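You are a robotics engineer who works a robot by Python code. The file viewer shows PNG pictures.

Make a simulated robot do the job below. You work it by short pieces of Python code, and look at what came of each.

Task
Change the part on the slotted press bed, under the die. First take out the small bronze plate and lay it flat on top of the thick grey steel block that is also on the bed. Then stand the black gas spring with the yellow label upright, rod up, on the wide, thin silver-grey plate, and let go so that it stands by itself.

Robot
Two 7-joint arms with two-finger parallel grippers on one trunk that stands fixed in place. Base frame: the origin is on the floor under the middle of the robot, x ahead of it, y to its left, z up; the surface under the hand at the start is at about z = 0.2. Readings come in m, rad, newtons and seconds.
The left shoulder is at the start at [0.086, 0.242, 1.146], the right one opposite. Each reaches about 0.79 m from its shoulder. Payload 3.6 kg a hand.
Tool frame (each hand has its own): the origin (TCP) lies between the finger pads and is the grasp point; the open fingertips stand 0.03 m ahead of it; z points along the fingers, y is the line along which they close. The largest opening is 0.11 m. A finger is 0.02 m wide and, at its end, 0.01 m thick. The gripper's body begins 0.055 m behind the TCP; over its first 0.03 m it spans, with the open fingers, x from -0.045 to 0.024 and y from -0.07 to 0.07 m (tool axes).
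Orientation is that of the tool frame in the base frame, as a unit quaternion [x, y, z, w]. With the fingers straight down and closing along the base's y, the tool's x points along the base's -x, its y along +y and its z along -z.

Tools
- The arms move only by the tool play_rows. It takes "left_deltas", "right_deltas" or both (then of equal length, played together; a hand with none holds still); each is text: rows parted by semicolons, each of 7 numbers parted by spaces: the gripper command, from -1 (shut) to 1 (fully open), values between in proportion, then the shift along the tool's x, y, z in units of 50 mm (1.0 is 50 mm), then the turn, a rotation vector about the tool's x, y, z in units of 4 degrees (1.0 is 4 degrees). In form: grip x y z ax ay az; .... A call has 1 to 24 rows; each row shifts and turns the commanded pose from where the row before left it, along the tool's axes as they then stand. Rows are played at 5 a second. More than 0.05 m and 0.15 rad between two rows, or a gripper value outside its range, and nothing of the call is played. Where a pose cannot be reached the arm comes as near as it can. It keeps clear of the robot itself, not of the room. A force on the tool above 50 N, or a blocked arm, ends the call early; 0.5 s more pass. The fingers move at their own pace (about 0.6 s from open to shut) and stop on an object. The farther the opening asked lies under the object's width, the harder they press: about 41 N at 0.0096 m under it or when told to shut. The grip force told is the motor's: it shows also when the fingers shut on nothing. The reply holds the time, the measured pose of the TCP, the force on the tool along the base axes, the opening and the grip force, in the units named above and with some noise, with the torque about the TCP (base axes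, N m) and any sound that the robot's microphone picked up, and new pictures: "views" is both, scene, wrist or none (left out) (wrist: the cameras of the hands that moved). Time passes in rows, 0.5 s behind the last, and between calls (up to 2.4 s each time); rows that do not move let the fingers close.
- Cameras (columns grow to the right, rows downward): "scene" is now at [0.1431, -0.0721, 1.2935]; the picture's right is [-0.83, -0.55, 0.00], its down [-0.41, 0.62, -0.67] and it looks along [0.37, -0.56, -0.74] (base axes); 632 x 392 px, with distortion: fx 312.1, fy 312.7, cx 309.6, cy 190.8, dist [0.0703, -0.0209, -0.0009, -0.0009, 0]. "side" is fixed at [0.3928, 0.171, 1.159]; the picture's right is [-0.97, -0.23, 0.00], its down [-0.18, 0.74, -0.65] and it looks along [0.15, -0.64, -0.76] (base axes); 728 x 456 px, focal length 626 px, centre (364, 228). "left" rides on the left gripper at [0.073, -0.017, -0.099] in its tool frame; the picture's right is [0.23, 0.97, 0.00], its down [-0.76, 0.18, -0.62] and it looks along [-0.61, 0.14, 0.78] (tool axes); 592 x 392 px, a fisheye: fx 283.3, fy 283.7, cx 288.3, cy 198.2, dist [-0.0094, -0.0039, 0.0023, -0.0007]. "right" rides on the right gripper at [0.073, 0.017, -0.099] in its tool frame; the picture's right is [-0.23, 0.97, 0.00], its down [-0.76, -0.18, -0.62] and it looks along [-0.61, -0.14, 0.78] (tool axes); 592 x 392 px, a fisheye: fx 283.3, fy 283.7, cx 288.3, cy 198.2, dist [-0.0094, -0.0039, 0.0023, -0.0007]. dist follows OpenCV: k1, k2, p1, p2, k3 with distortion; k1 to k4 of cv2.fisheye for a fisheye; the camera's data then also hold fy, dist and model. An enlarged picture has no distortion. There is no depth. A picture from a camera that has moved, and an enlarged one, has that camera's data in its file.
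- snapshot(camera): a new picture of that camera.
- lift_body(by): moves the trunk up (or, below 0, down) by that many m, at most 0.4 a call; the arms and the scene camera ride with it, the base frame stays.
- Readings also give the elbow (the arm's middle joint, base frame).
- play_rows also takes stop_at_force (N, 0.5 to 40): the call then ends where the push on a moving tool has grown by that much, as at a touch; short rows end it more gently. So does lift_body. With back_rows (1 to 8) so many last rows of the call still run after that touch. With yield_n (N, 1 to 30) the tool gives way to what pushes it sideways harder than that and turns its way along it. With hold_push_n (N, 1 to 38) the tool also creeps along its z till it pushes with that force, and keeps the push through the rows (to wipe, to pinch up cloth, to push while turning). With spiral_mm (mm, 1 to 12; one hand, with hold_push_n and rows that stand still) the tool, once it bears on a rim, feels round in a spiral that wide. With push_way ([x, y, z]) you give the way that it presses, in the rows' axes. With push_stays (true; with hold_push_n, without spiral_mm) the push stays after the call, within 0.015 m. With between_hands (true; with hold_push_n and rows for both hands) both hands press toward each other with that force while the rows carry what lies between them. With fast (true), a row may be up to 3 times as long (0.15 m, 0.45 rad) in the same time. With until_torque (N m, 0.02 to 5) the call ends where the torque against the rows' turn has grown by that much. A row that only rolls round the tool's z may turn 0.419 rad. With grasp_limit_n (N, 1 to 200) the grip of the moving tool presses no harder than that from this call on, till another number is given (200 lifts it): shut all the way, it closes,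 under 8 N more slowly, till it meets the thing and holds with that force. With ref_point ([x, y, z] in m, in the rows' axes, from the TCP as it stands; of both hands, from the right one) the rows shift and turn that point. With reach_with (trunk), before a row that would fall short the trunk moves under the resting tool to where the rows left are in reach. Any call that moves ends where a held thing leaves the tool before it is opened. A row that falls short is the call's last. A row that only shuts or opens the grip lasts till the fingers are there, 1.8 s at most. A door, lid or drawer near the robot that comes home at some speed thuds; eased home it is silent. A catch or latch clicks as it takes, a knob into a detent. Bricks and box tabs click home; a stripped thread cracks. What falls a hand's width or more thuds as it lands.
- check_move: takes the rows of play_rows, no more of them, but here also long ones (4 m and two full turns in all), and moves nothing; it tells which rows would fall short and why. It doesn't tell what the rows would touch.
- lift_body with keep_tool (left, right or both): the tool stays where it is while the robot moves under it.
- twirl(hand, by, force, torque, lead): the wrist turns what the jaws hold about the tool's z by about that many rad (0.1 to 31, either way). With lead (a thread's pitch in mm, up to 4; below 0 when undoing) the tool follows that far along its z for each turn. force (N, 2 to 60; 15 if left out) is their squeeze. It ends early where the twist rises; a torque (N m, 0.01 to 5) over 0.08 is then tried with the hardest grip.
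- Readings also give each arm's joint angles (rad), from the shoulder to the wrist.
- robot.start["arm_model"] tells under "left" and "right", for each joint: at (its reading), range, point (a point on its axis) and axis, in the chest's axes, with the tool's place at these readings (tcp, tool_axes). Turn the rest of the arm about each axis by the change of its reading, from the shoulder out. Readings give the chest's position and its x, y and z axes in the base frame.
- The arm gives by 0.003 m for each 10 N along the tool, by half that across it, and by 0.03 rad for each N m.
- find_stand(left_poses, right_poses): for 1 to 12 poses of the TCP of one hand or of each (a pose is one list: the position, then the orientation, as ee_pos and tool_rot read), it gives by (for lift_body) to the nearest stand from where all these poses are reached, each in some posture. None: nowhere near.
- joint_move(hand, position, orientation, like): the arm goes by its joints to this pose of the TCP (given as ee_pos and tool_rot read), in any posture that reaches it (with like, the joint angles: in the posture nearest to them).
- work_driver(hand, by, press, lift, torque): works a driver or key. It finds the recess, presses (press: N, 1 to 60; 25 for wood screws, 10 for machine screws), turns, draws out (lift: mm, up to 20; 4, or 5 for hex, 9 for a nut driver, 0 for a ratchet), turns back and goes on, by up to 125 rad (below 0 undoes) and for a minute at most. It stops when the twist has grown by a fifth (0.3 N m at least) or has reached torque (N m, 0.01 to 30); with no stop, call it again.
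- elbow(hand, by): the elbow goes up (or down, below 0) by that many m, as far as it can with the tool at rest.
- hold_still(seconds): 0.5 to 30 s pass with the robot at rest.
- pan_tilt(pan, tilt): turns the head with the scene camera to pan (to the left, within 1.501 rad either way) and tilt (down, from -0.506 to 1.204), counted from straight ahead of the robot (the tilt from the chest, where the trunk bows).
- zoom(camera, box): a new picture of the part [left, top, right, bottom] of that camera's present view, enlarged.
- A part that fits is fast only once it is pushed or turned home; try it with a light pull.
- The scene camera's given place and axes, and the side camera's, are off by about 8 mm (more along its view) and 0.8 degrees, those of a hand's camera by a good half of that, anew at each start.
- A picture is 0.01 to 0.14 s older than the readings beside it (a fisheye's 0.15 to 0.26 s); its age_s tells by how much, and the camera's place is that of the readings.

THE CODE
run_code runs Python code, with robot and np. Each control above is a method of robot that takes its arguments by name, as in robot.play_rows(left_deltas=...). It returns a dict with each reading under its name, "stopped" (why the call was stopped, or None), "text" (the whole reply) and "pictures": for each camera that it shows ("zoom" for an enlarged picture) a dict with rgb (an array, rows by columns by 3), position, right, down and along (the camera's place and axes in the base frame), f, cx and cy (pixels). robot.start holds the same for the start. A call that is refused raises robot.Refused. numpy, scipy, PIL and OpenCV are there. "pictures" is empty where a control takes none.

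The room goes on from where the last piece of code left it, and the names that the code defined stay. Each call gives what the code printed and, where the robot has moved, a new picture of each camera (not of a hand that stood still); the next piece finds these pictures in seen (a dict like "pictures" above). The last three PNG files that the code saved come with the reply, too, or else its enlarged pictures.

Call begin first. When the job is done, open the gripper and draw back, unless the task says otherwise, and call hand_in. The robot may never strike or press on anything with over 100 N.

Request:
begin()

```text
The code runs in /workdir/runs/start0.
time: 0.0
left_ee_pos: [0.3411, -0.0641, 0.6917]
left_tool_rot: [0.0, 1.0, 0.0, -0.002]
left_contact_force: [-0.6, -0.3, -0.4]
left_torque: [-0.01, -0.01, -0.03]
left_gripper_width: 0.1098
left_gripper_force: 0.0
left_joint angles: [0.478, -0.12, -1.004, 1.499, 0.958, -2.19, 1.803]
left_elbow: [0.1891, 0.1812, 0.8561]
right_ee_pos: [0.2649, -0.3153, 0.6284]
right_tool_rot: [-0.001, 1.0, 0.0, 0.0]
right_contact_force: [0.0, -0.8, 0.0]
right_torque: [-0.02, 0.0, 0.02]
right_gripper_width: 0.11
right_gripper_force: 0.0
right_joint angles: [-0.061, 0.911, -0.595, 1.977, 0.976, -1.447, 1.147]
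right_elbow: [0.0605, -0.4771, 0.9426]
trunk travel left (down, up): [-0.263, 0.501]
chest position: [0.0664, -0.0005, 1.1493]
chest axes: [[0.983, 0.0002, -0.1834], [-0.0002, 1.0, 0.0002], [0.1834, -0.0002, 0.983]]
head pan, tilt: [-0.986, 0.829]
at 0 s; pictures: scene, right, left, side
```

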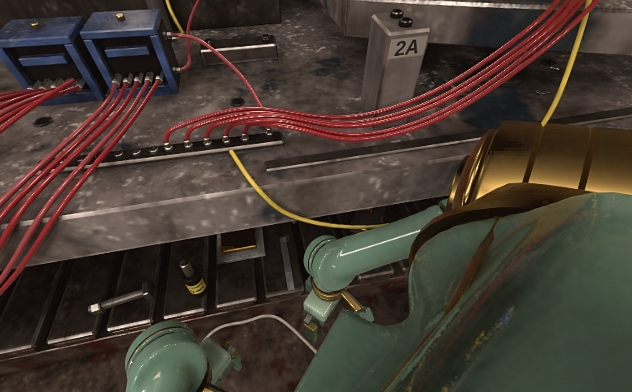

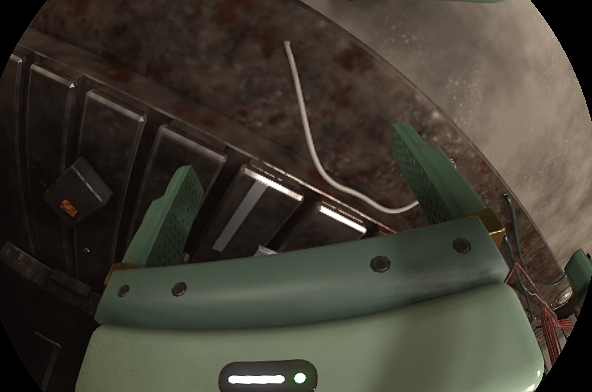

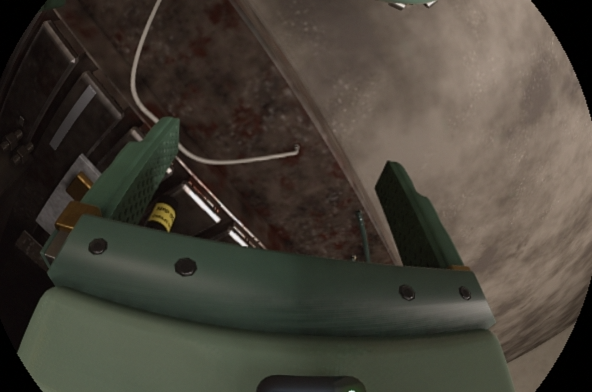

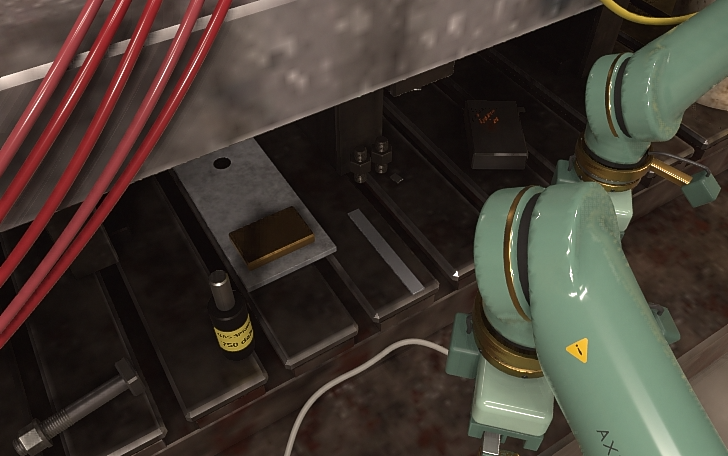

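```python
import numpy as np
from PIL import Image
S=robot.start
print(S.keys())
for k,p in S['pictures'].items():
    print(k,{a:(b if a!='rgb' else b.shape) for a,b in p.items()})
print(S['arm_model'])
z=robot.zoom(camera='side',box=[150,120,430,380]); Image.fromarray(z['pictures']['zoom']['rgb']).save('a.png')
z=robot.zoom(camera='side',box=[320,40,600,240]); Image.fromarray(z['pictures']['zoom']['rgb']).save('b.png')
z=robot.zoom(camera='scene',box=[60,190,340,370]); Image.fromarray(z['pictures']['zoom']['rgb']).save('c.png')
print({a:(b if a!='rgb' else b.shape) for a,b in z['pictures']['zoom'].items()})
```

```text
dict_keys(['stopped', 'text', 'time', 'left_ee_pos', 'left_tool_rot', 'left_contact_force', 'left_torque', 'left_gripper_width', 'left_gripper_force', 'left_joint angles', 'left_elbow', 'right_ee_pos', 'right_tool_rot', 'right_contact_force', 'right_torque', 'right_gripper_width', 'right_gripper_force', 'right_joint angles', 'right_elbow', 'trunk travel left (down, up)', 'chest position', 'chest axes', 'head pan, tilt', 'pictures', 'arm_model'])
scene {'position': array([ 0.1431, -0.0721,  1.2935]), 'right': array([-8.340e-01, -5.518e-01,  2.000e-04]), 'down': array([-0.4074,  0.6154, -0.6748]), 'along': array([ 0.3722, -0.5628, -0.738 ]), 'f': 312.1, 'cx': 309.6, 'cy': 190.8, 'fy': 312.7, 'dist': array([ 0.0703, -0.0209, -0.0009, -0.0009,  0.    ]), 'model': 'radial', 'age_s': 0.043, 'rgb': (392, 632, 3)}
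right {'position': array([ 0.1917, -0.2963,  0.7283]), 'right': array([ 0.2245,  0.9745, -0.0017]), 'down': array([ 0.7622, -0.1745,  0.6233]), 'along': array([ 0.607 , -0.1412, -0.7821]), 'f': 283.3, 'cx': 288.3, 'cy': 198.2, 'fy': 283.7, 'dist': array([-0.0094, -0.0039,  0.0023, -0.0007]), 'model': 'fisheye', 'age_s': 0.213, 'rgb': (392, 592, 3)}
left {'position': array([ 0.2687, -0.0835,  0.7912]), 'right': array([-2.264e-01,  9.740e-01,  5.000e-04]), 'down': array([0.7627, 0.177 , 0.6221]), 'along': array([ 0.6058,  0.1411, -0.783 ]), 'f': 283.3, 'cx': 288.3, 'cy': 198.2, 'fy': 283.7, 'dist': array([-0.0094, -0.0039,  0.0023, -0.0007]), 'model': 'fisheye', 'age_s': 0.202, 'rgb': (392, 592, 3)}
side {'position': array([0.3928, 0.171 , 1.159 ]), 'right': array([-0.9726, -0.2323,  0.    ]), 'down': array([-0.1756,  0.7351, -0.6548]), 'along': array([ 0.1521, -0.6369, -0.7558]), 'f': 626.4, 'cx': 364.0, 'cy': 228.0, 'age_s': 0.047, 'rgb': (456, 728, 3)}
{'left': {'at': [0.4777, -0.12095, -1.00426, 1.49976, 0.95784, -2.19004, 1.80362], 'range': [[-1.15192, 2.96706], [-0.40143, 2.56563], [-2.56563, 2.56563], [0.03491, 2.51327], [-2.86234, 2.86234], [-2.86234, 2.86234], [-3.00197, 3.00197]], 'point': [[0.0195, 0.1739, 0.0002], [0.0195, 0.2419, 0.0002], [0.0623, 0.2306, -0.0823], [0.1746, 0.1798, -0.265], [0.2295, 0.1002, -0.266], [0.3197, -0.0651, -0.2124], [0.3298, -0.0651, -0.2664]], 'axis': [[0.0, -1.0, 0.0002], [0.8878, 0.0001, 0.4601], [-0.4568, 0.1209, 0.8813], [-0.7789, -0.5329, -0.3306], [-0.461, 0.844, -0.2742], [-0.9197, 0.2, 0.3378], [-0.1827, 0.0003, 0.9832]], 'slides': [False, False, False, False, False, False, False], 'tcp': [0.3545, -0.0651, -0.3992], 'tool_axes': [[-0.9832, 0.0001, -0.1827], [0.0001, 1.0, -0.0003], [0.1827, -0.0003, -0.9832]]}, 'right': {'at':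 [-0.06126, 0.91124, -0.59446, 1.97781, 0.97512, -1.44618, 1.14616], 'range': [[-1.15192, 2.96706], [-0.40143, 2.56563], [-2.56563, 2.56563], [0.03491, 2.51327], [-2.86234, 2.86234], [-2.86234, 2.86234], [-3.00197, 3.00197]], 'point': [[0.0195, -0.1734, 0.0002], [0.0195, -0.2415, 0.0002], [0.016, -0.3155, -0.057], [0.0312, -0.4781, -0.2049], [0.1085, -0.4374, -0.2463], [0.2553, -0.3145, -0.2874], [0.2654, -0.3145, -0.3415]], 'axis': [[0.0, -1.0, 0.0002], [-0.9981, 0.0, 0.0609], [-0.0373, -0.7904, -0.6115], [0.5989, -0.5076, 0.6195], [0.7494, 0.6279, -0.2101], [0.8682, -0.3555, -0.3462], [0.1836, -0.0012, -0.983]], 'slides': [False, False, False, False, False, False, False], 'tcp': [0.2902, -0.3147, -0.4742], 'tool_axes': [[-0.983, -0.0023, -0.1836], [-0.002, 1.0, -0.0016], [0.1836, -0.0012, -0.983]]}}
{'position': array([ 0.1431, -0.0721,  1.2935]), 'right': array([-8.340e-01, -5.518e-01,  2.000e-04]), 'down': array([-0.4074,  0.6154, -0.6748]), 'along': array([ 0.3722, -0.5628, -0.738 ]), 'f': 689.3, 'cx': 548.2, 'cy': 1.7, 'age_s': 0.043, 'rgb': (389, 632, 3)}
at 0 s; pictures: a.png, b.png, c.png
```

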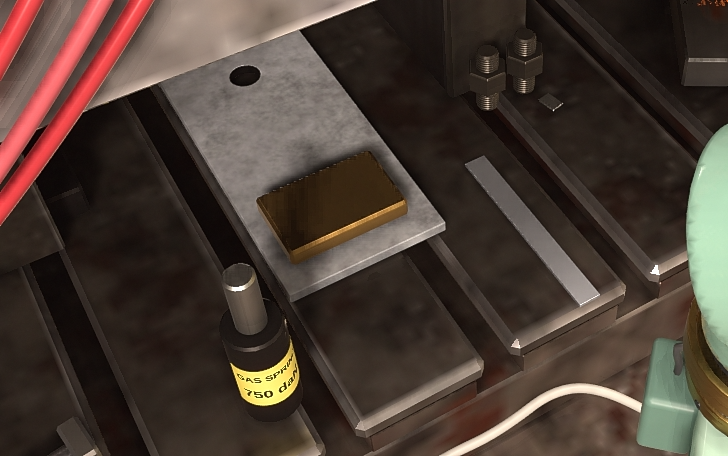

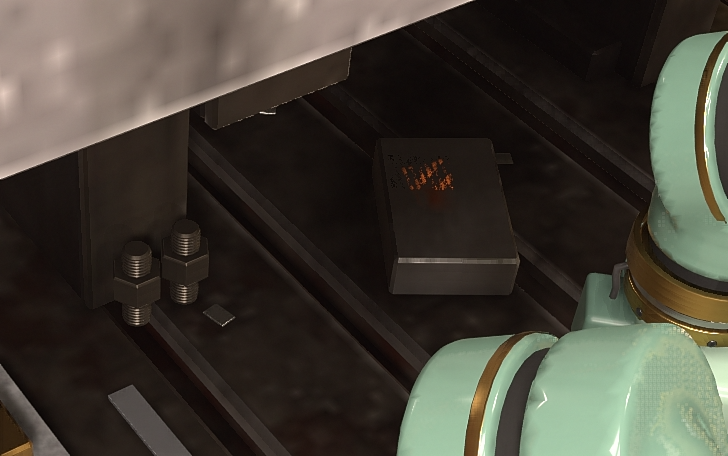

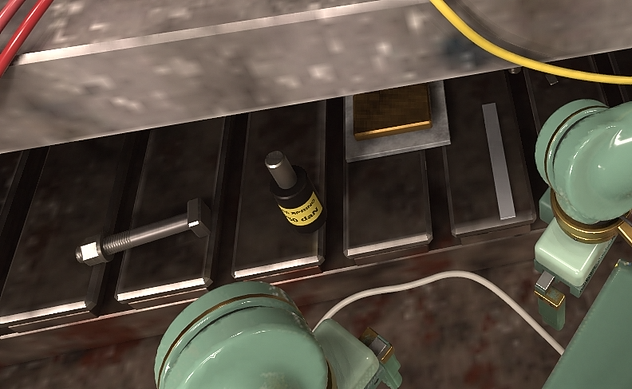

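```python
import cv2
from scipy.spatial.transform import Rotation as Rot
np.set_printoptions(precision=4,suppress=True,linewidth=150)
def ray(p,u,v):
    f=p['f'];fy=p.get('fy',f)
    K=np.array([[f,0,p['cx']],[0,fy,p['cy']],[0,0,1.]])
    pt=np.array([[[u,v]]],float)
    m=p.get('model')
    if m=='fisheye': x,y=cv2.fisheye.undistortPoints(pt,K,np.array(p['dist']))[0,0]
    elif m=='radial': x,y=cv2.undistortPoints(pt,K,np.array(p['dist']))[0,0]
    else: x,y=(u-p['cx'])/f,(v-p['cy'])/fy
    d=x*np.array(p['right'])+y*np.array(p['down'])+np.array(p['along'])
    return np.array(p['position']),d/np.linalg.norm(d)
def proj(p,P):
    P=np.atleast_2d(P)-p['position']
    c=np.stack([P@p['right'],P@p['down'],P@p['along']],1)
    f=p['f'];fy=p.get('fy',f)
    K=np.array([[f,0,p['cx']],[0,fy,p['cy']],[0,0,1.]])
    m=p.get('model')
    if m=='fisheye': return cv2.fisheye.projectPoints(c[None],np.zeros(3),np.zeros(3),K,np.array(p['dist']))[0][0]
    if m=='radial': return cv2.projectPoints(c,np.zeros(3),np.zeros(3),K,np.array(p['dist']))[0][:,0]
    return c[:,:2]/c[:,2:]*[f,fy]+[p['cx'],p['cy']]
def tri(*obs):
    A=np.zeros((3,3));b=np.zeros(3);rs=[]
    for p,u,v in obs:
        o,d=ray(p,u,v);M=np.eye(3)-np.outer(d,d);A+=M;b+=M@o;rs.append((o,M))
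    X=np.linalg.solve(A,b)
    return X,[round(float(np.linalg.norm(M@(X-o))),4) for o,M in rs]
def onz(p,u,v,z):
    o,d=ray(p,u,v);return o+d*(z-o[2])/d[2]
def Z(cam,box,name=None,gain=None):
    p=robot.zoom(camera=cam,box=box)['pictures']['zoom']
    if name:
        im=p['rgb']
        if gain: im=(255*(im/255.)**gain).astype(np.uint8)
        Image.fromarray(im).save(name)
    return p
za=Z('side',[150,120,430,380]);zb=Z('side',[320,40,600,240]);zc=Z('scene',[60,190,340,370])
print('rod top',tri((za,238,275),(zc,274,158)))
print('silver near-left',tri((za,291,294),(zc,346,158)))
print('silver near-right',tri((za,445,223),(zc,450,141)))
print('bronze near-left top',tri((za,291,251),(zc,355,133)))
print('bronze near-right top',tri((za,406,201),(zc,430,121)))
print('strip',tri((za,599,295),(zc,515,217)),tri((za,485,156),(zc,495,103)))
pr=S['pictures']['right'];ps=S['pictures']['side'];pl=S['pictures']['left']
print('orange',tri((zb,428,175),(pr,68,208)))
zr=Z('right',[0,120,200,280],'a.png',0.6)
zl=Z('left',[0,100,220,280],'b.png',0.6)
Image.fromarray(cv2.resize((255*(ps['rgb']/255.)**0.55).astype(np.uint8),None,fx=1.7,fy=1.7,interpolation=cv2.INTER_CUBIC)).save('c.png')
```

```text
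rod top (array([ 0.6866, -0.2535,  0.5049]), [0.002, 0.002])
silver near-left (array([ 0.707 , -0.3533,  0.3384]), [0.0017, 0.0017])
silver near-right (array([ 0.5921, -0.467 ,  0.3373]), [0.0022, 0.0022])
bronze near-left top (array([ 0.7175, -0.3884,  0.3549]), [0.0019, 0.0019])
bronze near-right top (array([ 0.6308, -0.4685,  0.3587]), [0.0014, 0.0014])
strip (array([ 0.4339, -0.4222,  0.3315]), [0.0019, 0.0019]) (array([ 0.5774, -0.567 ,  0.3313]), [0.0014, 0.0014])
orange (array([ 0.382 , -0.8093,  0.3857]), [0.0021, 0.0021])
at 0 s; pictures: a.png, b.png, c.png
```

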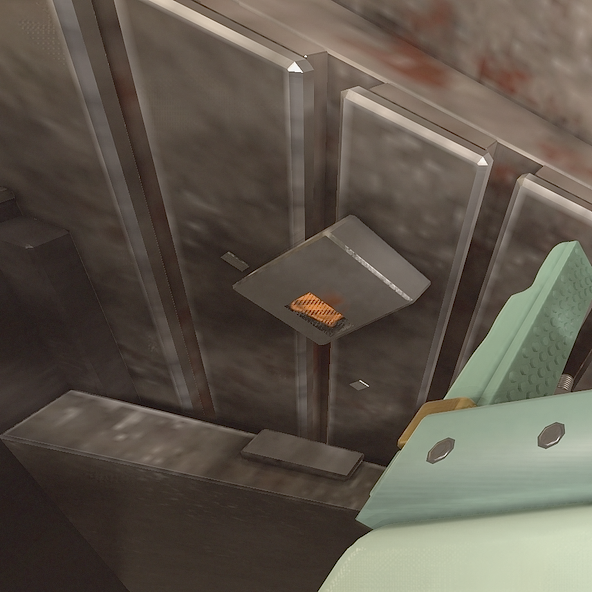

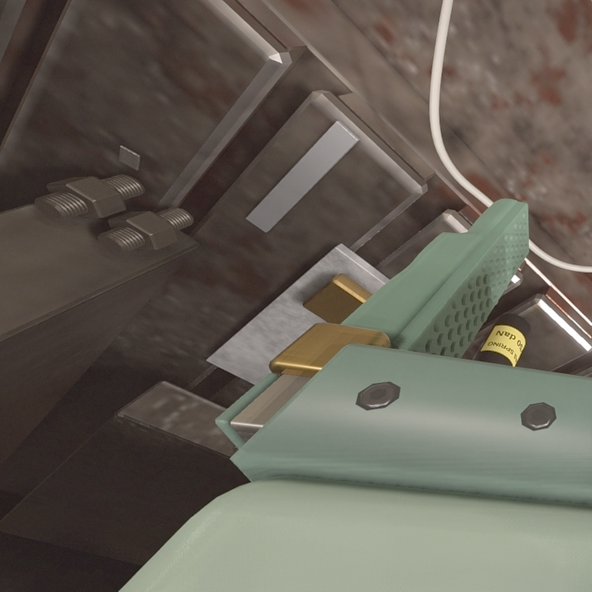

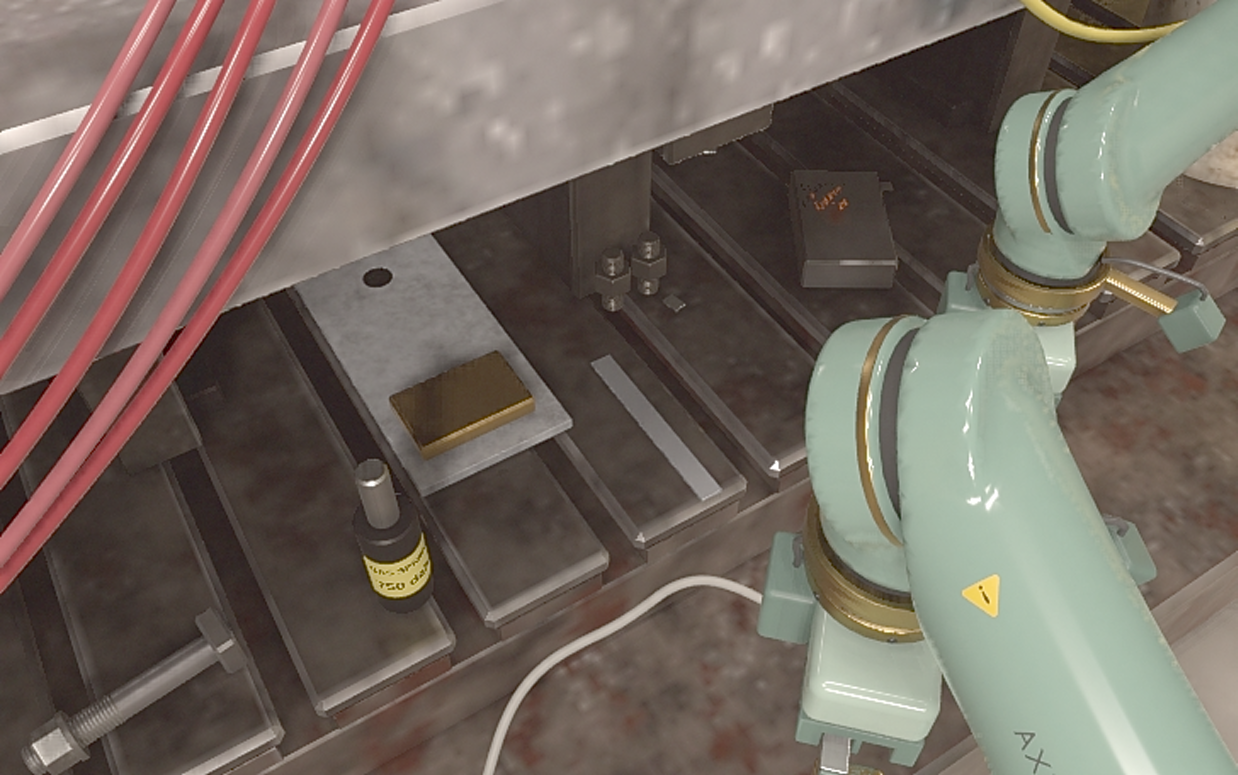

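```python
r=robot.pan_tilt(pan=-0.5,tilt=0.75); h1=r['pictures']['scene']; Image.fromarray(cv2.resize(h1['rgb'],None,fx=1.6,fy=1.6,interpolation=cv2.INTER_CUBIC)).save('a.png')
r=robot.pan_tilt(pan=-0.8,tilt=0.2); h2=r['pictures']['scene']; Image.fromarray(cv2.resize(h2['rgb'],None,fx=1.6,fy=1.6,interpolation=cv2.INTER_CUBIC)).save('b.png')
r=robot.pan_tilt(pan=0.1,tilt=0.75); h3=r['pictures']['scene']; Image.fromarray(cv2.resize(h3['rgb'],None,fx=1.6,fy=1.6,interpolation=cv2.INTER_CUBIC)).save('c.png')
r=robot.pan_tilt(pan=-0.7,tilt=0.8)
D=np.array([1,-1,0])/2**.5; Sx=np.array([1,1,0])/2**.5; UP=np.array([0,0,1.])
M=np.stack([D,Sx,UP])
def ds(P): return np.asarray(P)@M.T
def xyz(q): return np.asarray(q)@M
def plane(p,a,b):
    o,d1=ray(p,*a);o,d2=ray(p,*b);n=np.cross(d1,d2);return n/np.linalg.norm(n),o
def line2(pl1,pl2):
    (n1,o1),(n2,o2)=pl1,pl2
    t=np.cross(n1,n2);s=np.linalg.norm(t);t/=s
    X=np.linalg.solve(np.stack([n1,n2,Sx]),[n1@o1,n2@o2,0.15])
    return ds(X),ds(t),s
print(line2(plane(ps,(10,226),(590,10)),plane(zc,(5,152),(625,49))))
```

```text
(array([0.4428, 0.15  , 0.9053]), array([-0.028 ,  0.9991,  0.0309]), np.float64(0.20346259117780238))
at 6 s; pictures: scene, side, a.png, b.png, c.png
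```

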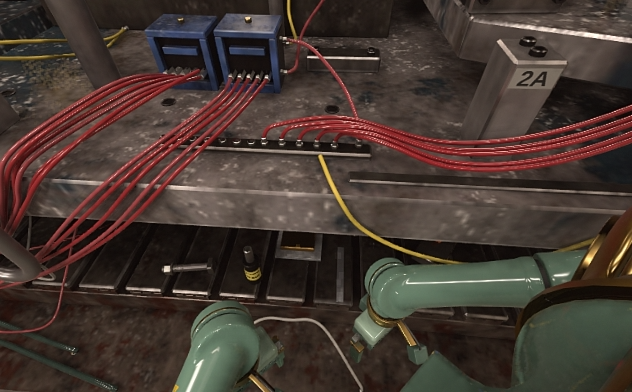

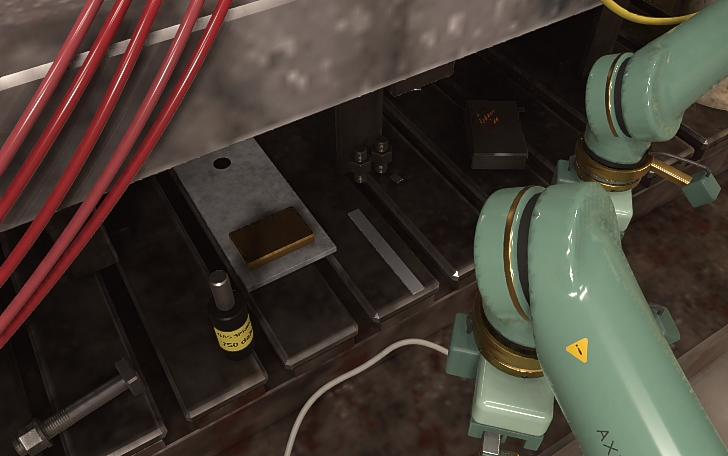

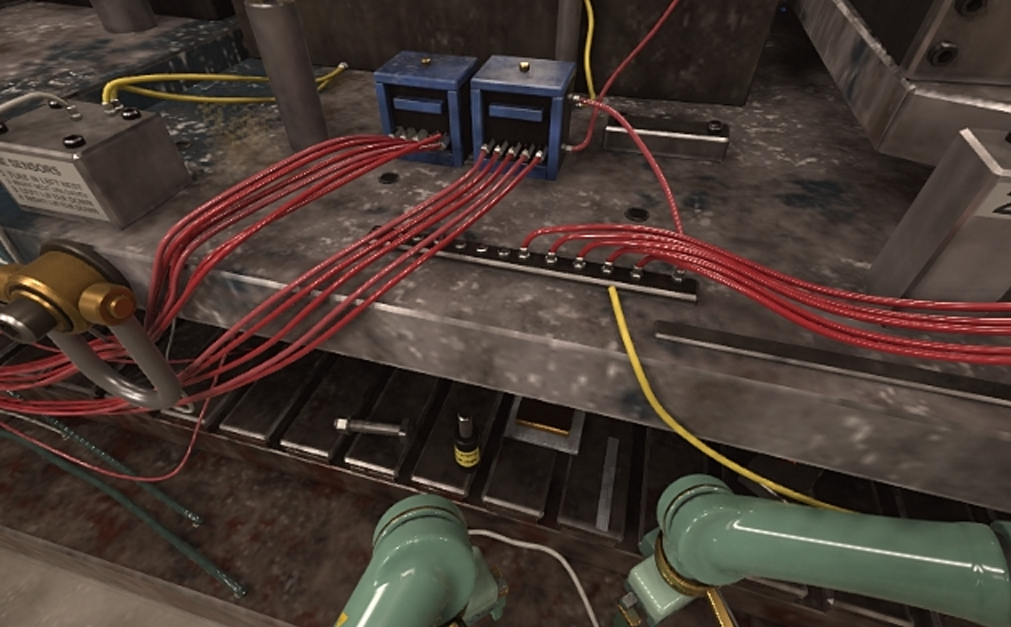

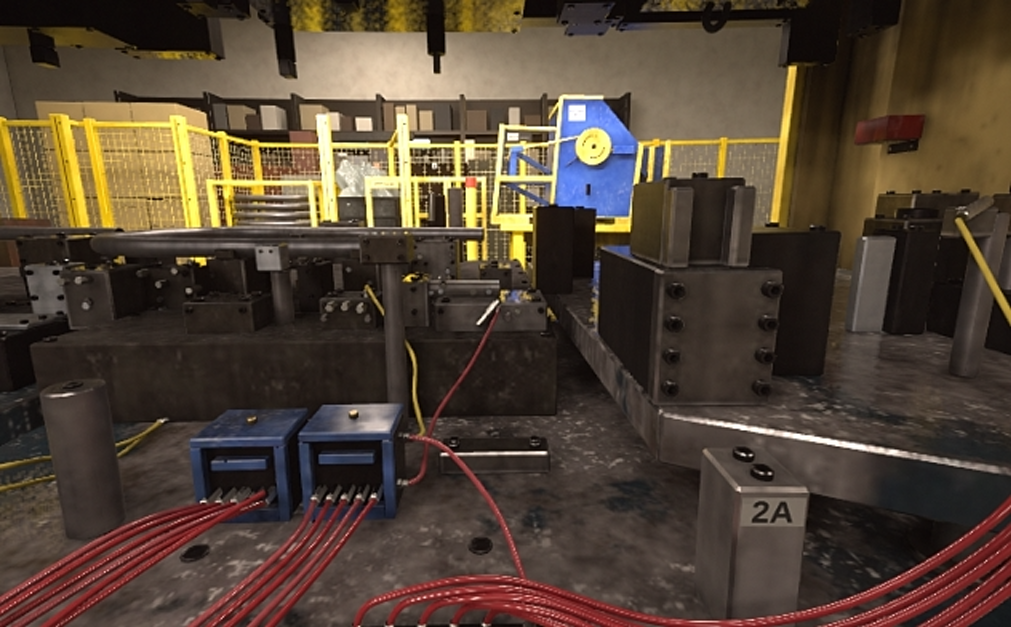

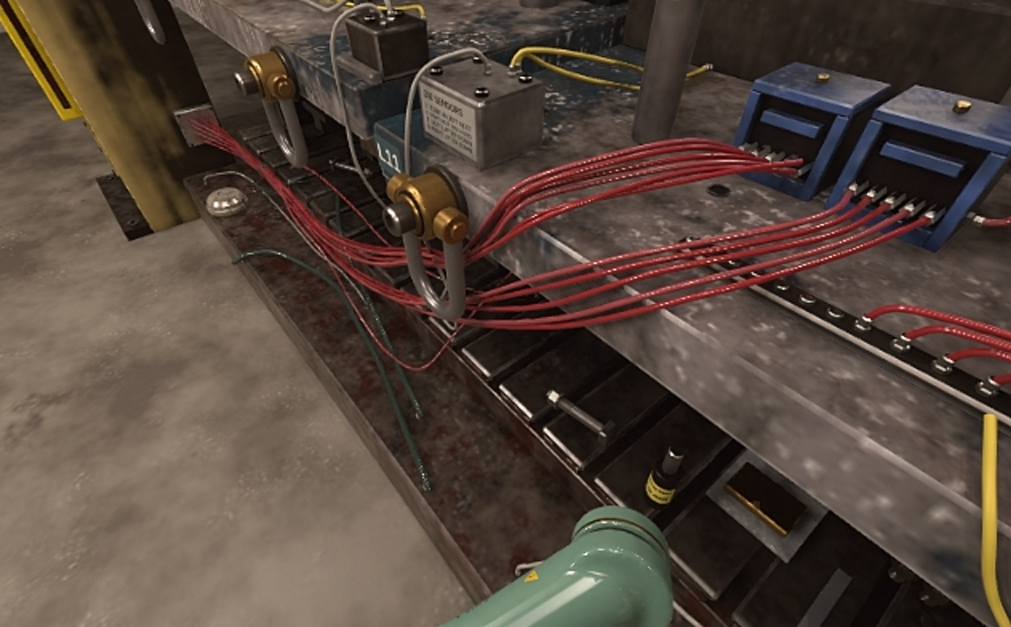

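```python
h4=seen['scene']; sd=seen['side']
def rect(p,pts):
    uv=proj(p,pts.reshape(-1,3)).reshape(pts.shape[:2]+(2,)).astype(np.float32)
    return cv2.remap(p['rgb'],uv[...,0],uv[...,1],cv2.INTER_CUBIC)
res=[]
for d in np.arange(0.38,0.70,0.01):
    # patch in side picture of the die's face
    uu,vv=np.meshgrid(np.arange(230,470,2.),np.arange(0,1.,0.025))
    v=3+vv*(228-0.37*uu-10)
    dirs=((uu-364)/sd['f'])[...,None]*sd['right']+((v-228)/sd['f'])[...,None]*sd['down']+sd['along']
    t=(d-sd['position']@D)/(dirs@D)
    pts=sd['position']+dirs*t[...,None]
    a=rect(sd,pts).mean(2);b=rect(h4,pts).mean(2)
    f=lambda a:cv2.GaussianBlur(a,(0,0),1.5)-cv2.GaussianBlur(a,(0,0),6)
    res.append((round(d,2),round(np.corrcoef(f(a).ravel(),f(b).ravel())[0,1],2)))
print(res)
for d in [0.44,0.48,0.52,0.56,0.6]:
    out=[]
    for p,uv in [(sd,(300,116)),(h4,(280,231)),(sd,(30,72)),(h4,(280,193))]:
        o,dd=ray(p,*uv);out.append(ds(o+dd*(d-o@D)/(dd@D)))
    print(d,out)
z1=Z('scene',[150,120,450,300],'a.png')
fs=robot.find_stand(right_poses=[list(xyz([0.815,0.175,0.36]))+list(Rot.from_matrix(np.stack([np.cross(D,-UP),D,-UP],1)).as_quat())])
print(fs)
```

```text
[(np.float64(0.38), np.float64(-0.06)), (np.float64(0.39), np.float64(-0.02)), (np.float64(0.4), np.float64(0.06)), (np.float64(0.41), np.float64(0.05)), (np.float64(0.42), np.float64(-0.06)), (np.float64(0.43), np.float64(-0.01)), (np.float64(0.44), np.float64(0.16)), (np.float64(0.45), np.float64(0.69)), (np.float64(0.46), np.float64(-0.16)), (np.float64(0.47), np.float64(-0.23)), (np.float64(0.48), np.float64(-0.24)), (np.float64(0.49), np.float64(-0.14)), (np.float64(0.5), np.float64(0.08)), (np.float64(0.51), np.float64(0.05)), (np.float64(0.52), np.float64(0.04)), (np.float64(0.53), np.float64(0.13)), (np.float64(0.54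), np.float64(0.04)), (np.float64(0.55), np.float64(-0.14)), (np.float64(0.56), np.float64(-0.06)), (np.float64(0.57), np.float64(0.06)), (np.float64(0.58), np.float64(-0.14)), (np.float64(0.59), np.float64(-0.13)), (np.float64(0.6), np.float64(0.03)), (np.float64(0.61), np.float64(0.1)), (np.float64(0.62), np.float64(-0.02)), (np.float64(0.63), np.float64(-0.07)), (np.float64(0.64), np.float64(-0.0)), (np.float64(0.65), np.float64(0.06)), (np.float64(0.66), np.float64(0.06)), (np.float64(0.67), np.float64(0.02)), (np.float64(0.68), np.float64(-0.0)), (np.float64(0.69), np.float64(-0.01))]
0.44 [array([0.44  , 0.2714, 0.9101]), array([0.44  , 0.1446, 0.9089]), array([0.44  , 0.4023, 0.9907]), array([0.44  , 0.1388, 0.9936])]
0.48 [array([0.48  , 0.2534, 0.8749]), array([0.48  , 0.1544, 0.8546]), array([0.48  , 0.4029, 0.967 ]), array([0.48  , 0.1478, 0.9511])]
0.52 [array([0.52  , 0.2355, 0.8397]), array([0.52  , 0.1642, 0.8002]), array([0.52  , 0.4034, 0.9432]), array([0.52  , 0.1568, 0.9087])]
0.56 [array([0.56  , 0.2175, 0.8046]), array([0.56  , 0.174 , 0.7458]), array([0.56  , 0.4039, 0.9194]), array([0.56  , 0.1658, 0.8662])]
0.6 [array([0.6   , 0.1995, 0.7694]), array([0.6   , 0.1837, 0.6914]), array([0.6   , 0.4044, 0.8956]), array([0.6   , 0.1748, 0.8237])]
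{'stopped': None, 'text': 'by: None', 'by': None, 'pictures': {}}
at 6 s; pictures: scene, side, a.png
```

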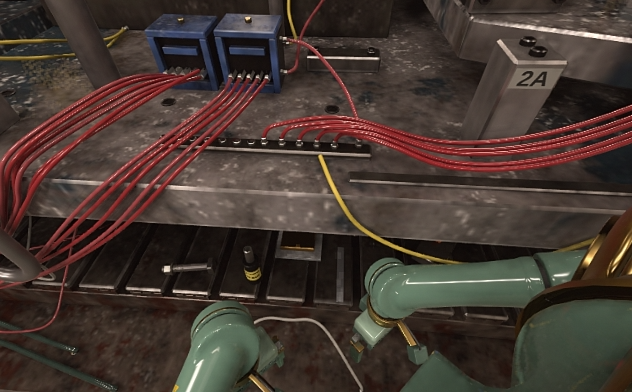

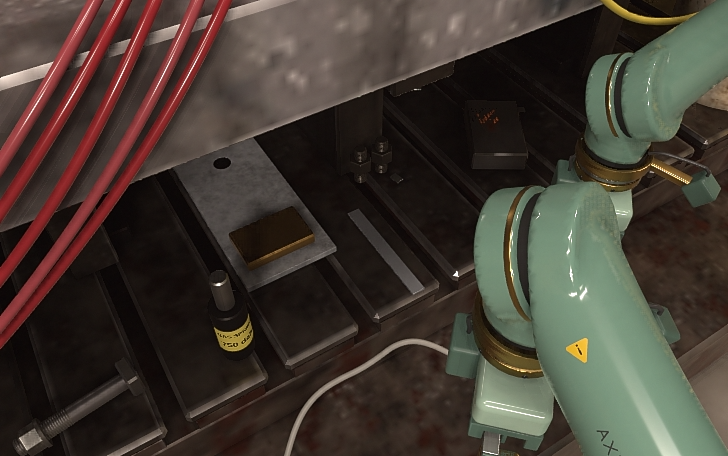

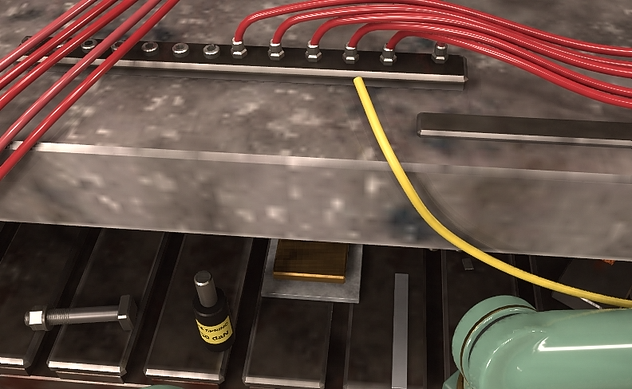

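```python
def Rtool(lean_s=0,lean_d=0,yaw=0,flip=False):
    # base: fingers down, closing along D; x toward -S (camera on right/robot side) 
    y=D.copy(); z=-UP; x=np.cross(y,z)
    R=np.stack([x,y,z],1)
    if flip: R=R@Rot.from_euler('z',180,degrees=True).as_matrix()
    # lean_s>0: fingers point toward +S ; lean_d>0: fingers point toward +D
    R=Rot.from_rotvec(np.cross(-UP,Sx)*np.radians(lean_s)).as_matrix()@R
    R=Rot.from_rotvec(np.cross(-UP,D)*np.radians(lean_d)).as_matrix()@R
    R=Rot.from_rotvec(UP*np.radians(yaw)).as_matrix()@R
    return R
def pose(q,R): return [float(a) for a in xyz(q)]+[float(a) for a in Rot.from_matrix(R).as_quat()]
print(ds(Rtool().T))
for hand in ['right','left']:
  for ld in [0,10,20,30,45]:
    row=[]
    for ls in [-20,0,20,40]:
        row.append([robot.find_stand(**{hand+'_poses':[pose([0.815,0.175,0.355],Rtool(ls,ld,0,f))]})['by'] for f in (False,True)])
    print(hand,ld,row)
```

```text
[[-0.  1.  0.]
 [ 1. -0.  0.]
 [ 0.  0. -1.]]
right 0 [[None, None], [None, None], [None, None], [None, None]]
right 10 [[None, None], [None, None], [None, None], [None, None]]
right 20 [[None, None], [None, None], [None, None], [None, None]]
right 30 [[None, None], [None, None], [None, None], [None, None]]
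right 45 [[None, None], [None, None], [None, None], [None, None]]
left 0 [[None, None], [None, None], [None, None], [None, None]]
left 10 [[None, None], [None, None], [None, None], [None, None]]
left 20 [[None, None], [None, None], [None, None], [None, None]]
left 30 [[None, None], [None, None], [None, None], [None, None]]
left 45 [[None, None], [None, None], [None, None], [None, None]]
at 6 s; pictures: scene, side
```

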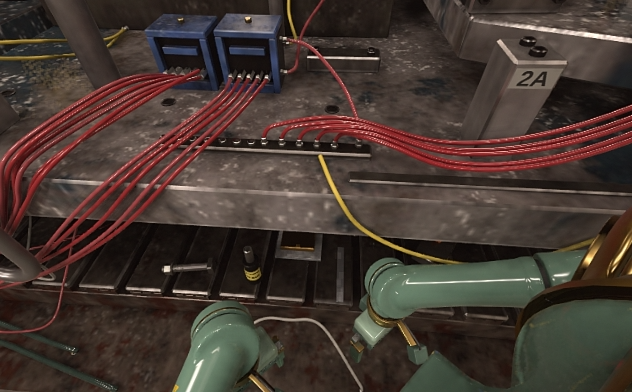

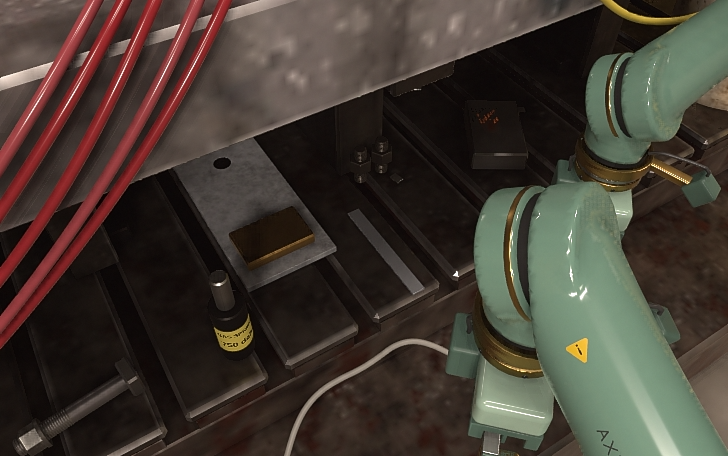

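```python
print('strip near', tri((za,590,300),(zl,347,131)), tri((zc,507,218),(zl,347,131)))
print('silver near-right', tri((za,445,223),(zl,340,244)))
print('bronze', tri((za,406,201),(zl,331,282)))
for hand in ['right','left']:
  for z in [0.35,0.45,0.55]:
    row=[]
    for d in [0.5,0.6,0.7,0.75,0.8]:
        row.append([robot.find_stand(**{hand+'_poses':[pose([d,0.175,z],Rtool(0,ld,0,False))]})['by'] for ld in (0,35)])
    print(hand,z,row)
print(robot.check_move(right_deltas="1 -5 0 5 0 0 0")['text'])
```

```text
strip near (array([ 0.4409, -0.4068,  0.3527]), [0.0045, 0.0045]) (array([ 0.4316, -0.3989,  0.3709]), [0.0026, 0.0026])
silver near-right (array([ 0.5908, -0.4619,  0.3503]), [0.0026, 0.0026])
bronze (array([ 0.6231, -0.4532,  0.3883]), [0.0058, 0.0058])
right 0.35 [[-0.2, -0.2], [-0.2, -0.2], [None, None], [None, None], [None, None]]
right 0.45 [[-0.2, -0.2], [-0.2, -0.2], [-0.2, -0.2], [None, -0.2], [None, -0.2]]
right 0.55 [[-0.1, -0.1], [-0.2, -0.1], [-0.2, -0.2], [-0.2, -0.2], [None, -0.2]]
left 0.35 [[None, None], [None, None], [None, None], [None, None], [None, None]]
left 0.45 [[None, -0.2], [None, None], [None, None], [None, None], [None, None]]
left 0.55 [[None, -0.2], [None, None], [None, None], [None, None], [None, None]]
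right hand would fall short: row 1 (row 1: the arm is stretched; short by 0.123 m and 0.0 rad; the last pose is in reach with the trunk moved by -0.2 m; with reach_with the robot looks for a place from which the rows are in reach)
at 6 s; pictures: scene, side
```

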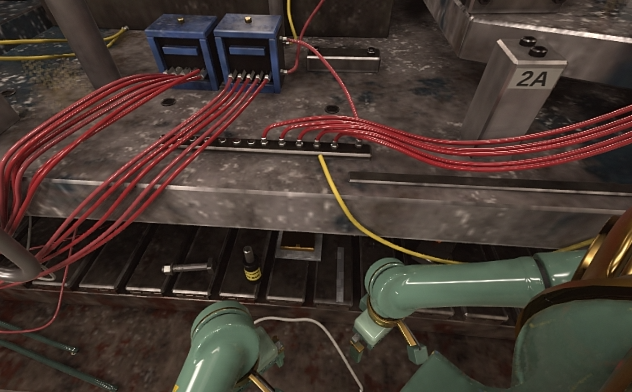

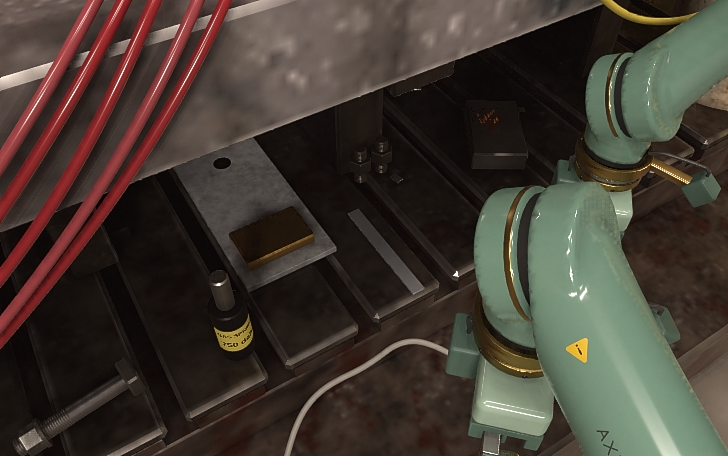

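```python
AM=S['arm_model']
def fk(hand,q,chest):
    m=AM[hand];cp,cR=chest
    R=np.eye(3);t=np.zeros(3);pts=[];axs=[]
    for i in range(7):
        p=np.array(m['point'][i]);a=np.array(m['axis'][i]);a=a/np.linalg.norm(a)
        pts.append(R@p+t);axs.append(R@a)
        Ri=Rot.from_rotvec(a*(q[i]-m['at'][i])).as_matrix()
        t=t+R@(p-Ri@p);R=R@Ri
    tcp=R@np.array(m['tcp'])+t;TR=R@np.array(m['tool_axes']).T
    return cp+cR@tcp,cR@TR,np.array(pts)@cR.T+cp,np.array(axs)@cR.T
def chest(r): return np.array(r['chest position']),np.array(r['chest axes']).T
def show(r,hands=('right','left')):
    global last
    last=r
    print('t',r['time'],'stopped',r['stopped'],'chest',r['chest position'],'pitch %.1f'%np.degrees(np.arcsin(r['chest axes'][2][0])),r['trunk travel left (down, up)'])
    for h in hands:
        p,R,pts,_=fk(h,r[h+'_joint angles'],chest(r))
        print(h,'tcp dsz',ds(r[h+'_ee_pos']),'F',r[h+'_contact_force'],'w',r[h+'_gripper_width'],r[h+'_gripper_force'],'q',r[h+'_joint angles'])
        print('   sh',ds(pts[1]),'el',ds(pts[3]),'wr',ds(pts[5]),'fkerr',p-r[h+'_ee_pos'])
    for l in r['text'].split('\n'):
        if any(w in l for w in ['sound','short','heard','thud','click']): print('  !!',l)
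show(S)
def rows_to(r,hand,P,R,grip,step=0.02,astep=0.08,n=None):
    p0=np.array(r[hand+'_ee_pos']);R0=Rot.from_quat(r[hand+'_tool_rot'])
    R1=R0 if R is None else Rot.from_matrix(R)
    rv=(R0.inv()*R1).as_rotvec();dp=np.asarray(P)-p0
    if n is None: n=int(max(1,np.ceil(np.linalg.norm(dp)/step),np.ceil(np.linalg.norm(rv)/astep)))
    out=[]
    for i in range(n):
        Ri=R0*Rot.from_rotvec(rv*i/n)
        sh=Ri.inv().apply(dp/n)/0.05
        out.append(' '.join('%.5f'%a for a in [grip,*sh,*(np.degrees(rv/n)/4)]))
    return out
def go(hand,q,R,grip,step=0.02,astep=0.08,**kw):
    global last
    rows=rows_to(last,hand,xyz(q),R,grip,step,astep)
    while rows:
        r=robot.play_rows(**{hand+'_deltas':';'.join(rows[:24])},**kw);rows=rows[24:];last=r
        if r['stopped']: break
    show(r,(hand,));return r
r=go('right',ds(S['right_ee_pos'])+[-0.05,0.02,0],None,1)
r=robot.lift_body(by=-0.03);show(r);print(r['text'])
```

```text
t 0.0 stopped None chest [0.0664, -0.0005, 1.1493] pitch 10.6 [-0.263, 0.501]
right tcp dsz [ 0.4103 -0.0356  0.6284] F [0.0, -0.8, 0.0] w 0.11 0.0 q [-0.061, 0.911, -0.595, 1.977, 0.976, -1.447, 1.147]
   sh [ 0.2317 -0.1106  1.1459] el [ 0.3805 -0.2962  0.942 ] wr [ 0.4098 -0.0355  0.8197] fkerr [-0.0004  0.0002  0.0012]
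left tcp dsz [0.2865 0.1959 0.6917] F [-0.6, -0.3, -0.4] w 0.1098 0.0 q [0.478, -0.12, -1.004, 1.499, 0.958, -2.19, 1.803]
   sh [-0.1102  0.2312  1.146 ] el [0.0069 0.2611 0.8568] wr [0.2879 0.1958 0.8815] fkerr [ 0.0008 -0.0007 -0.0002]
t 6.8 stopped None chest [0.0664, -0.0005, 1.1493] pitch 10.6 [-0.263, 0.501]
right tcp dsz [ 0.3594 -0.0179  0.6291] F [-0.2, -0.2, 0.5] w 0.11 0.1 q [-0.082, 0.812, -0.654, 2.046, 0.88, -1.559, 1.276]
   sh [ 0.2317 -0.1106  1.1459] el [ 0.3566 -0.2886  0.9203] wr [ 0.3599 -0.0172  0.8196] fkerr [ 0.0008 -0.0003  0.0005]
t 7.9 stopped None chest [0.077, -0.0016, 1.1198] pitch 12.3 [-0.233, 0.531]
right tcp dsz [ 0.3594 -0.0162  0.5999] F [0.5, -0.1, -0.5] w 0.11 0.0 q [-0.11, 0.791, -0.609, 2.065, 0.853, -1.566, 1.257]
   sh [ 0.2398 -0.104   1.1158] el [ 0.3523 -0.2887  0.889 ] wr [ 0.3605 -0.0169  0.7899] fkerr [ 0.0004 -0.0015 -0.0001]
left tcp dsz [0.2879 0.1964 0.6624] F [-0.4, 0.4, -0.1] w 0.1098 0.0 q [0.478, -0.117, -1.011, 1.532, 0.946, -2.21, 1.822]
   sh [-0.102   0.2379  1.1159] el [0.0082 0.2618 0.8234] wr [0.2882 0.1939 0.8517] fkerr [-0.0013 -0.0016 -0.0007]
time: 7.9
left_ee_pos: [0.3424, -0.0647, 0.6624]
left_tool_rot: [0.0, 1.0, 0.0, -0.002]
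left_contact_force: [-0.4, 0.4, -0.1]
left_torque: [-0.02, -0.01, -0.03]
left_gripper_width: 0.1098
left_gripper_force: 0.0
left_joint angles: [0.478, -0.117, -1.011, 1.532, 0.946, -2.21, 1.822]
left_elbow: [0.1912, 0.1826, 0.8231]
right_ee_pos: [0.2427, -0.2656, 0.5999]
right_tool_rot: [-0.002, 1.0, 0.0, 0.0]
right_contact_force: [0.5, -0.1, -0.5]
right_torque: [0.0, -0.01, 0.04]
right_gripper_width: 0.11
right_gripper_force: 0.0
right_joint angles: [-0.11, 0.791, -0.609, 2.065, 0.853, -1.566, 1.257]
right_elbow: [0.0467, -0.449, 0.8878]
trunk travel left (down, up): [-0.233, 0.531]
chest position: [0.077, -0.0016, 1.1198]
chest axes: [[0.9769, 0.0, -0.2138], [0.0, 1.0, 0.0002], [0.2138, -0.0001, 0.9769]]
head pan, tilt: [-0.7, 0.801]
at 8 s; pictures: scene, right, left, side
```

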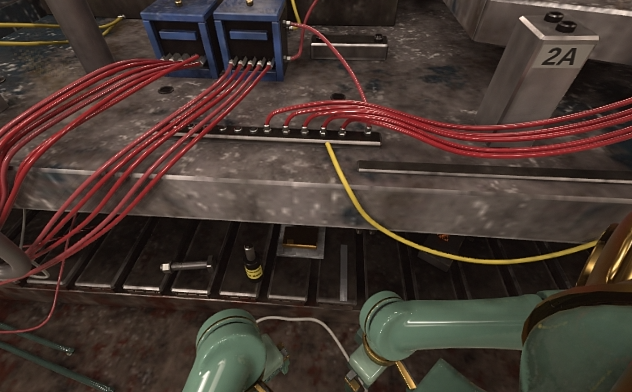

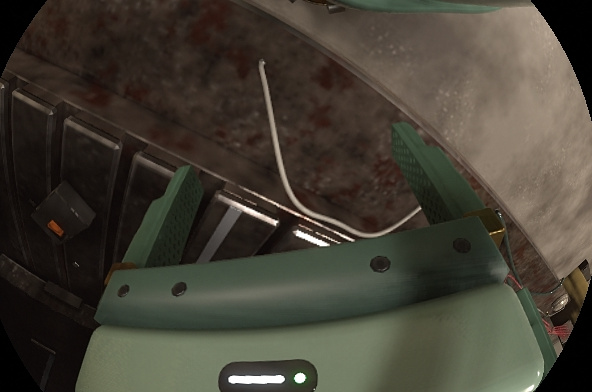

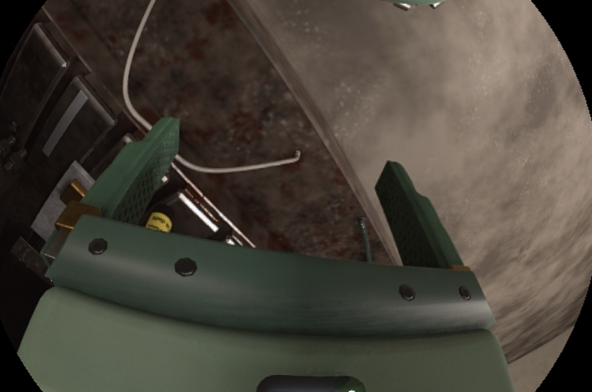

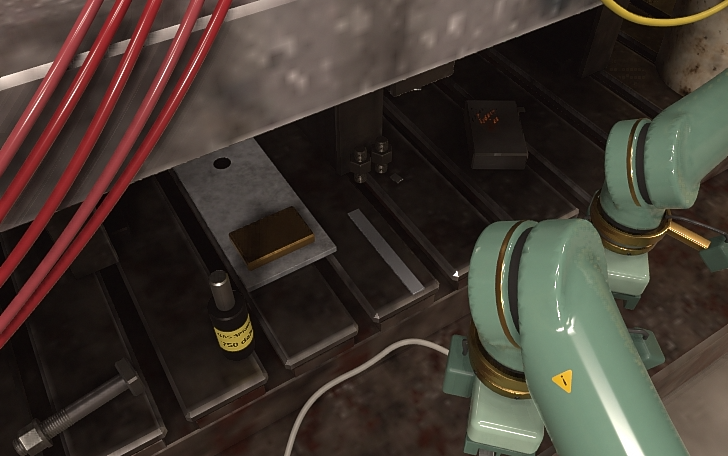

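```python
r=robot.lift_body(by=-0.12);show(r)
```

```text
t 9.9 stopped None chest [0.1302, -0.0004, 0.9997] pitch 21.1 [-0.113, 0.651]
right tcp dsz [ 0.36   -0.0153  0.4792] F [-0.2, -0.2, 0.8] w 0.11 0.1 q [-0.19, 0.749, -0.487, 2.149, 0.73, -1.538, 1.204]
   sh [ 0.276  -0.0661  0.9928] el [ 0.3456 -0.2828  0.7775] wr [ 0.3614 -0.0144  0.6703] fkerr [ 0.0007 -0.0006  0.001 ]
left tcp dsz [0.2868 0.1952 0.5426] F [0.1, -0.3, 0.4] w 0.1098 0.0 q [0.478, -0.113, -1.03, 1.669, 0.881, -2.3, 1.885]
   sh [-0.0658  0.2757  0.9929] el [0.011  0.2677 0.6891] wr [0.2881 0.1958 0.7325] fkerr [ 0.001  -0.0005 -0.0001]
at 10 s; pictures: scene, right, left, side
```

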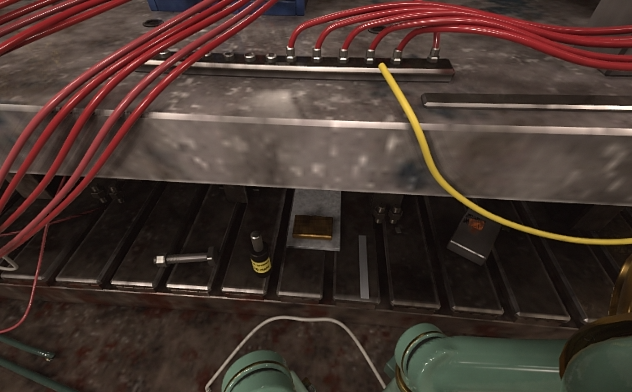

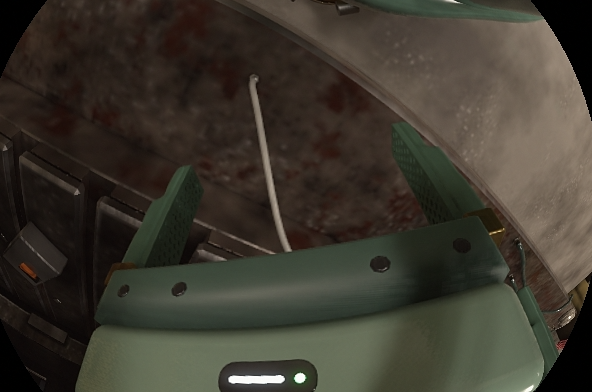

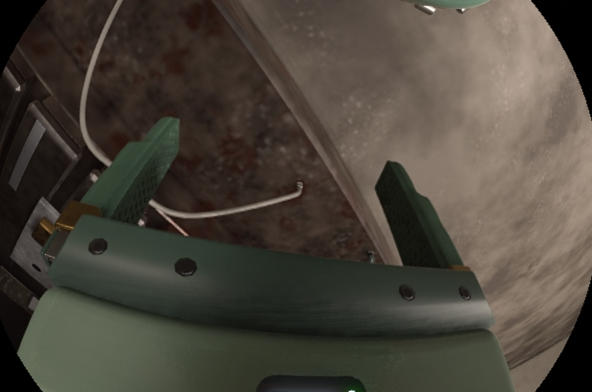

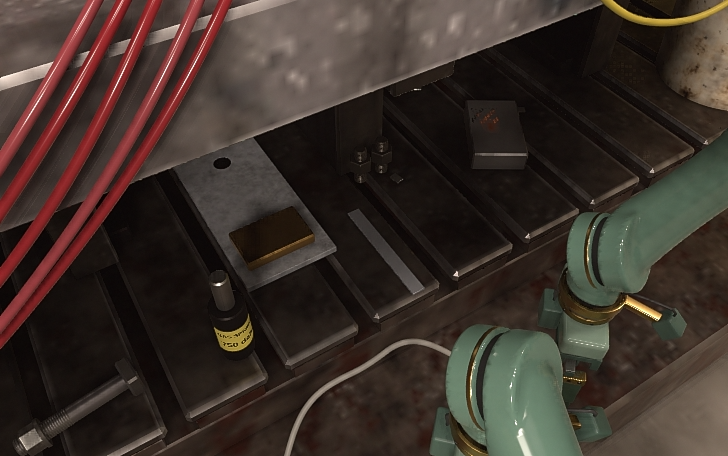

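```python
h5=seen['scene'];print(ds(h5['position']))
z5a=Z('scene',[235,185,375,290],'a.png',0.75)
z5b=Z('scene',[420,190,540,280],'b.png',0.6)
r=robot.lift_body(by=-0.11,keep_tool='both');show(r);print(r['text'][:200])
```

```text
[0.2131 0.1326 1.1397]
t 10.9 stopped None chest [0.1404, 0.0001, 0.979] pitch 22.8 [-0.092, 0.671]
right tcp dsz [ 0.3597 -0.0153  0.4796] F [0.5, 0.1, 0.2] w 0.11 0.1 q [-0.229, 0.766, -0.447, 2.243, 0.73, -1.587, 1.239]
   sh [ 0.2827 -0.0587  0.9716] el [ 0.3474 -0.287   0.7671] wr [ 0.3594 -0.0144  0.6705] fkerr [0.0005 0.0001 0.0009]
left tcp dsz [0.2872 0.1952 0.5421] F [-0.4, 0.1, 0.6] w 0.1098 0.1 q [0.447, -0.147, -0.997, 1.745, 0.897, -2.433, 1.927]
   sh [-0.0591  0.2832  0.9716] el [0.0121 0.2555 0.6677] wr [0.2882 0.1968 0.7318] fkerr [ 0.0013  0.0002 -0.0003]
time: 10.9
left_ee_pos: [0.3411, -0.065, 0.5421]
left_tool_rot: [-0.001, 1.0, 0.0, -0.003]
left_contact_force: [-0.4, 0.1, 0.6]
left_torque: [0.01, -0.01, 0.01]
left_gripper_width: 0.1098
left_gripper
at 11 s; pictures: scene, side, a.png, b.png
```

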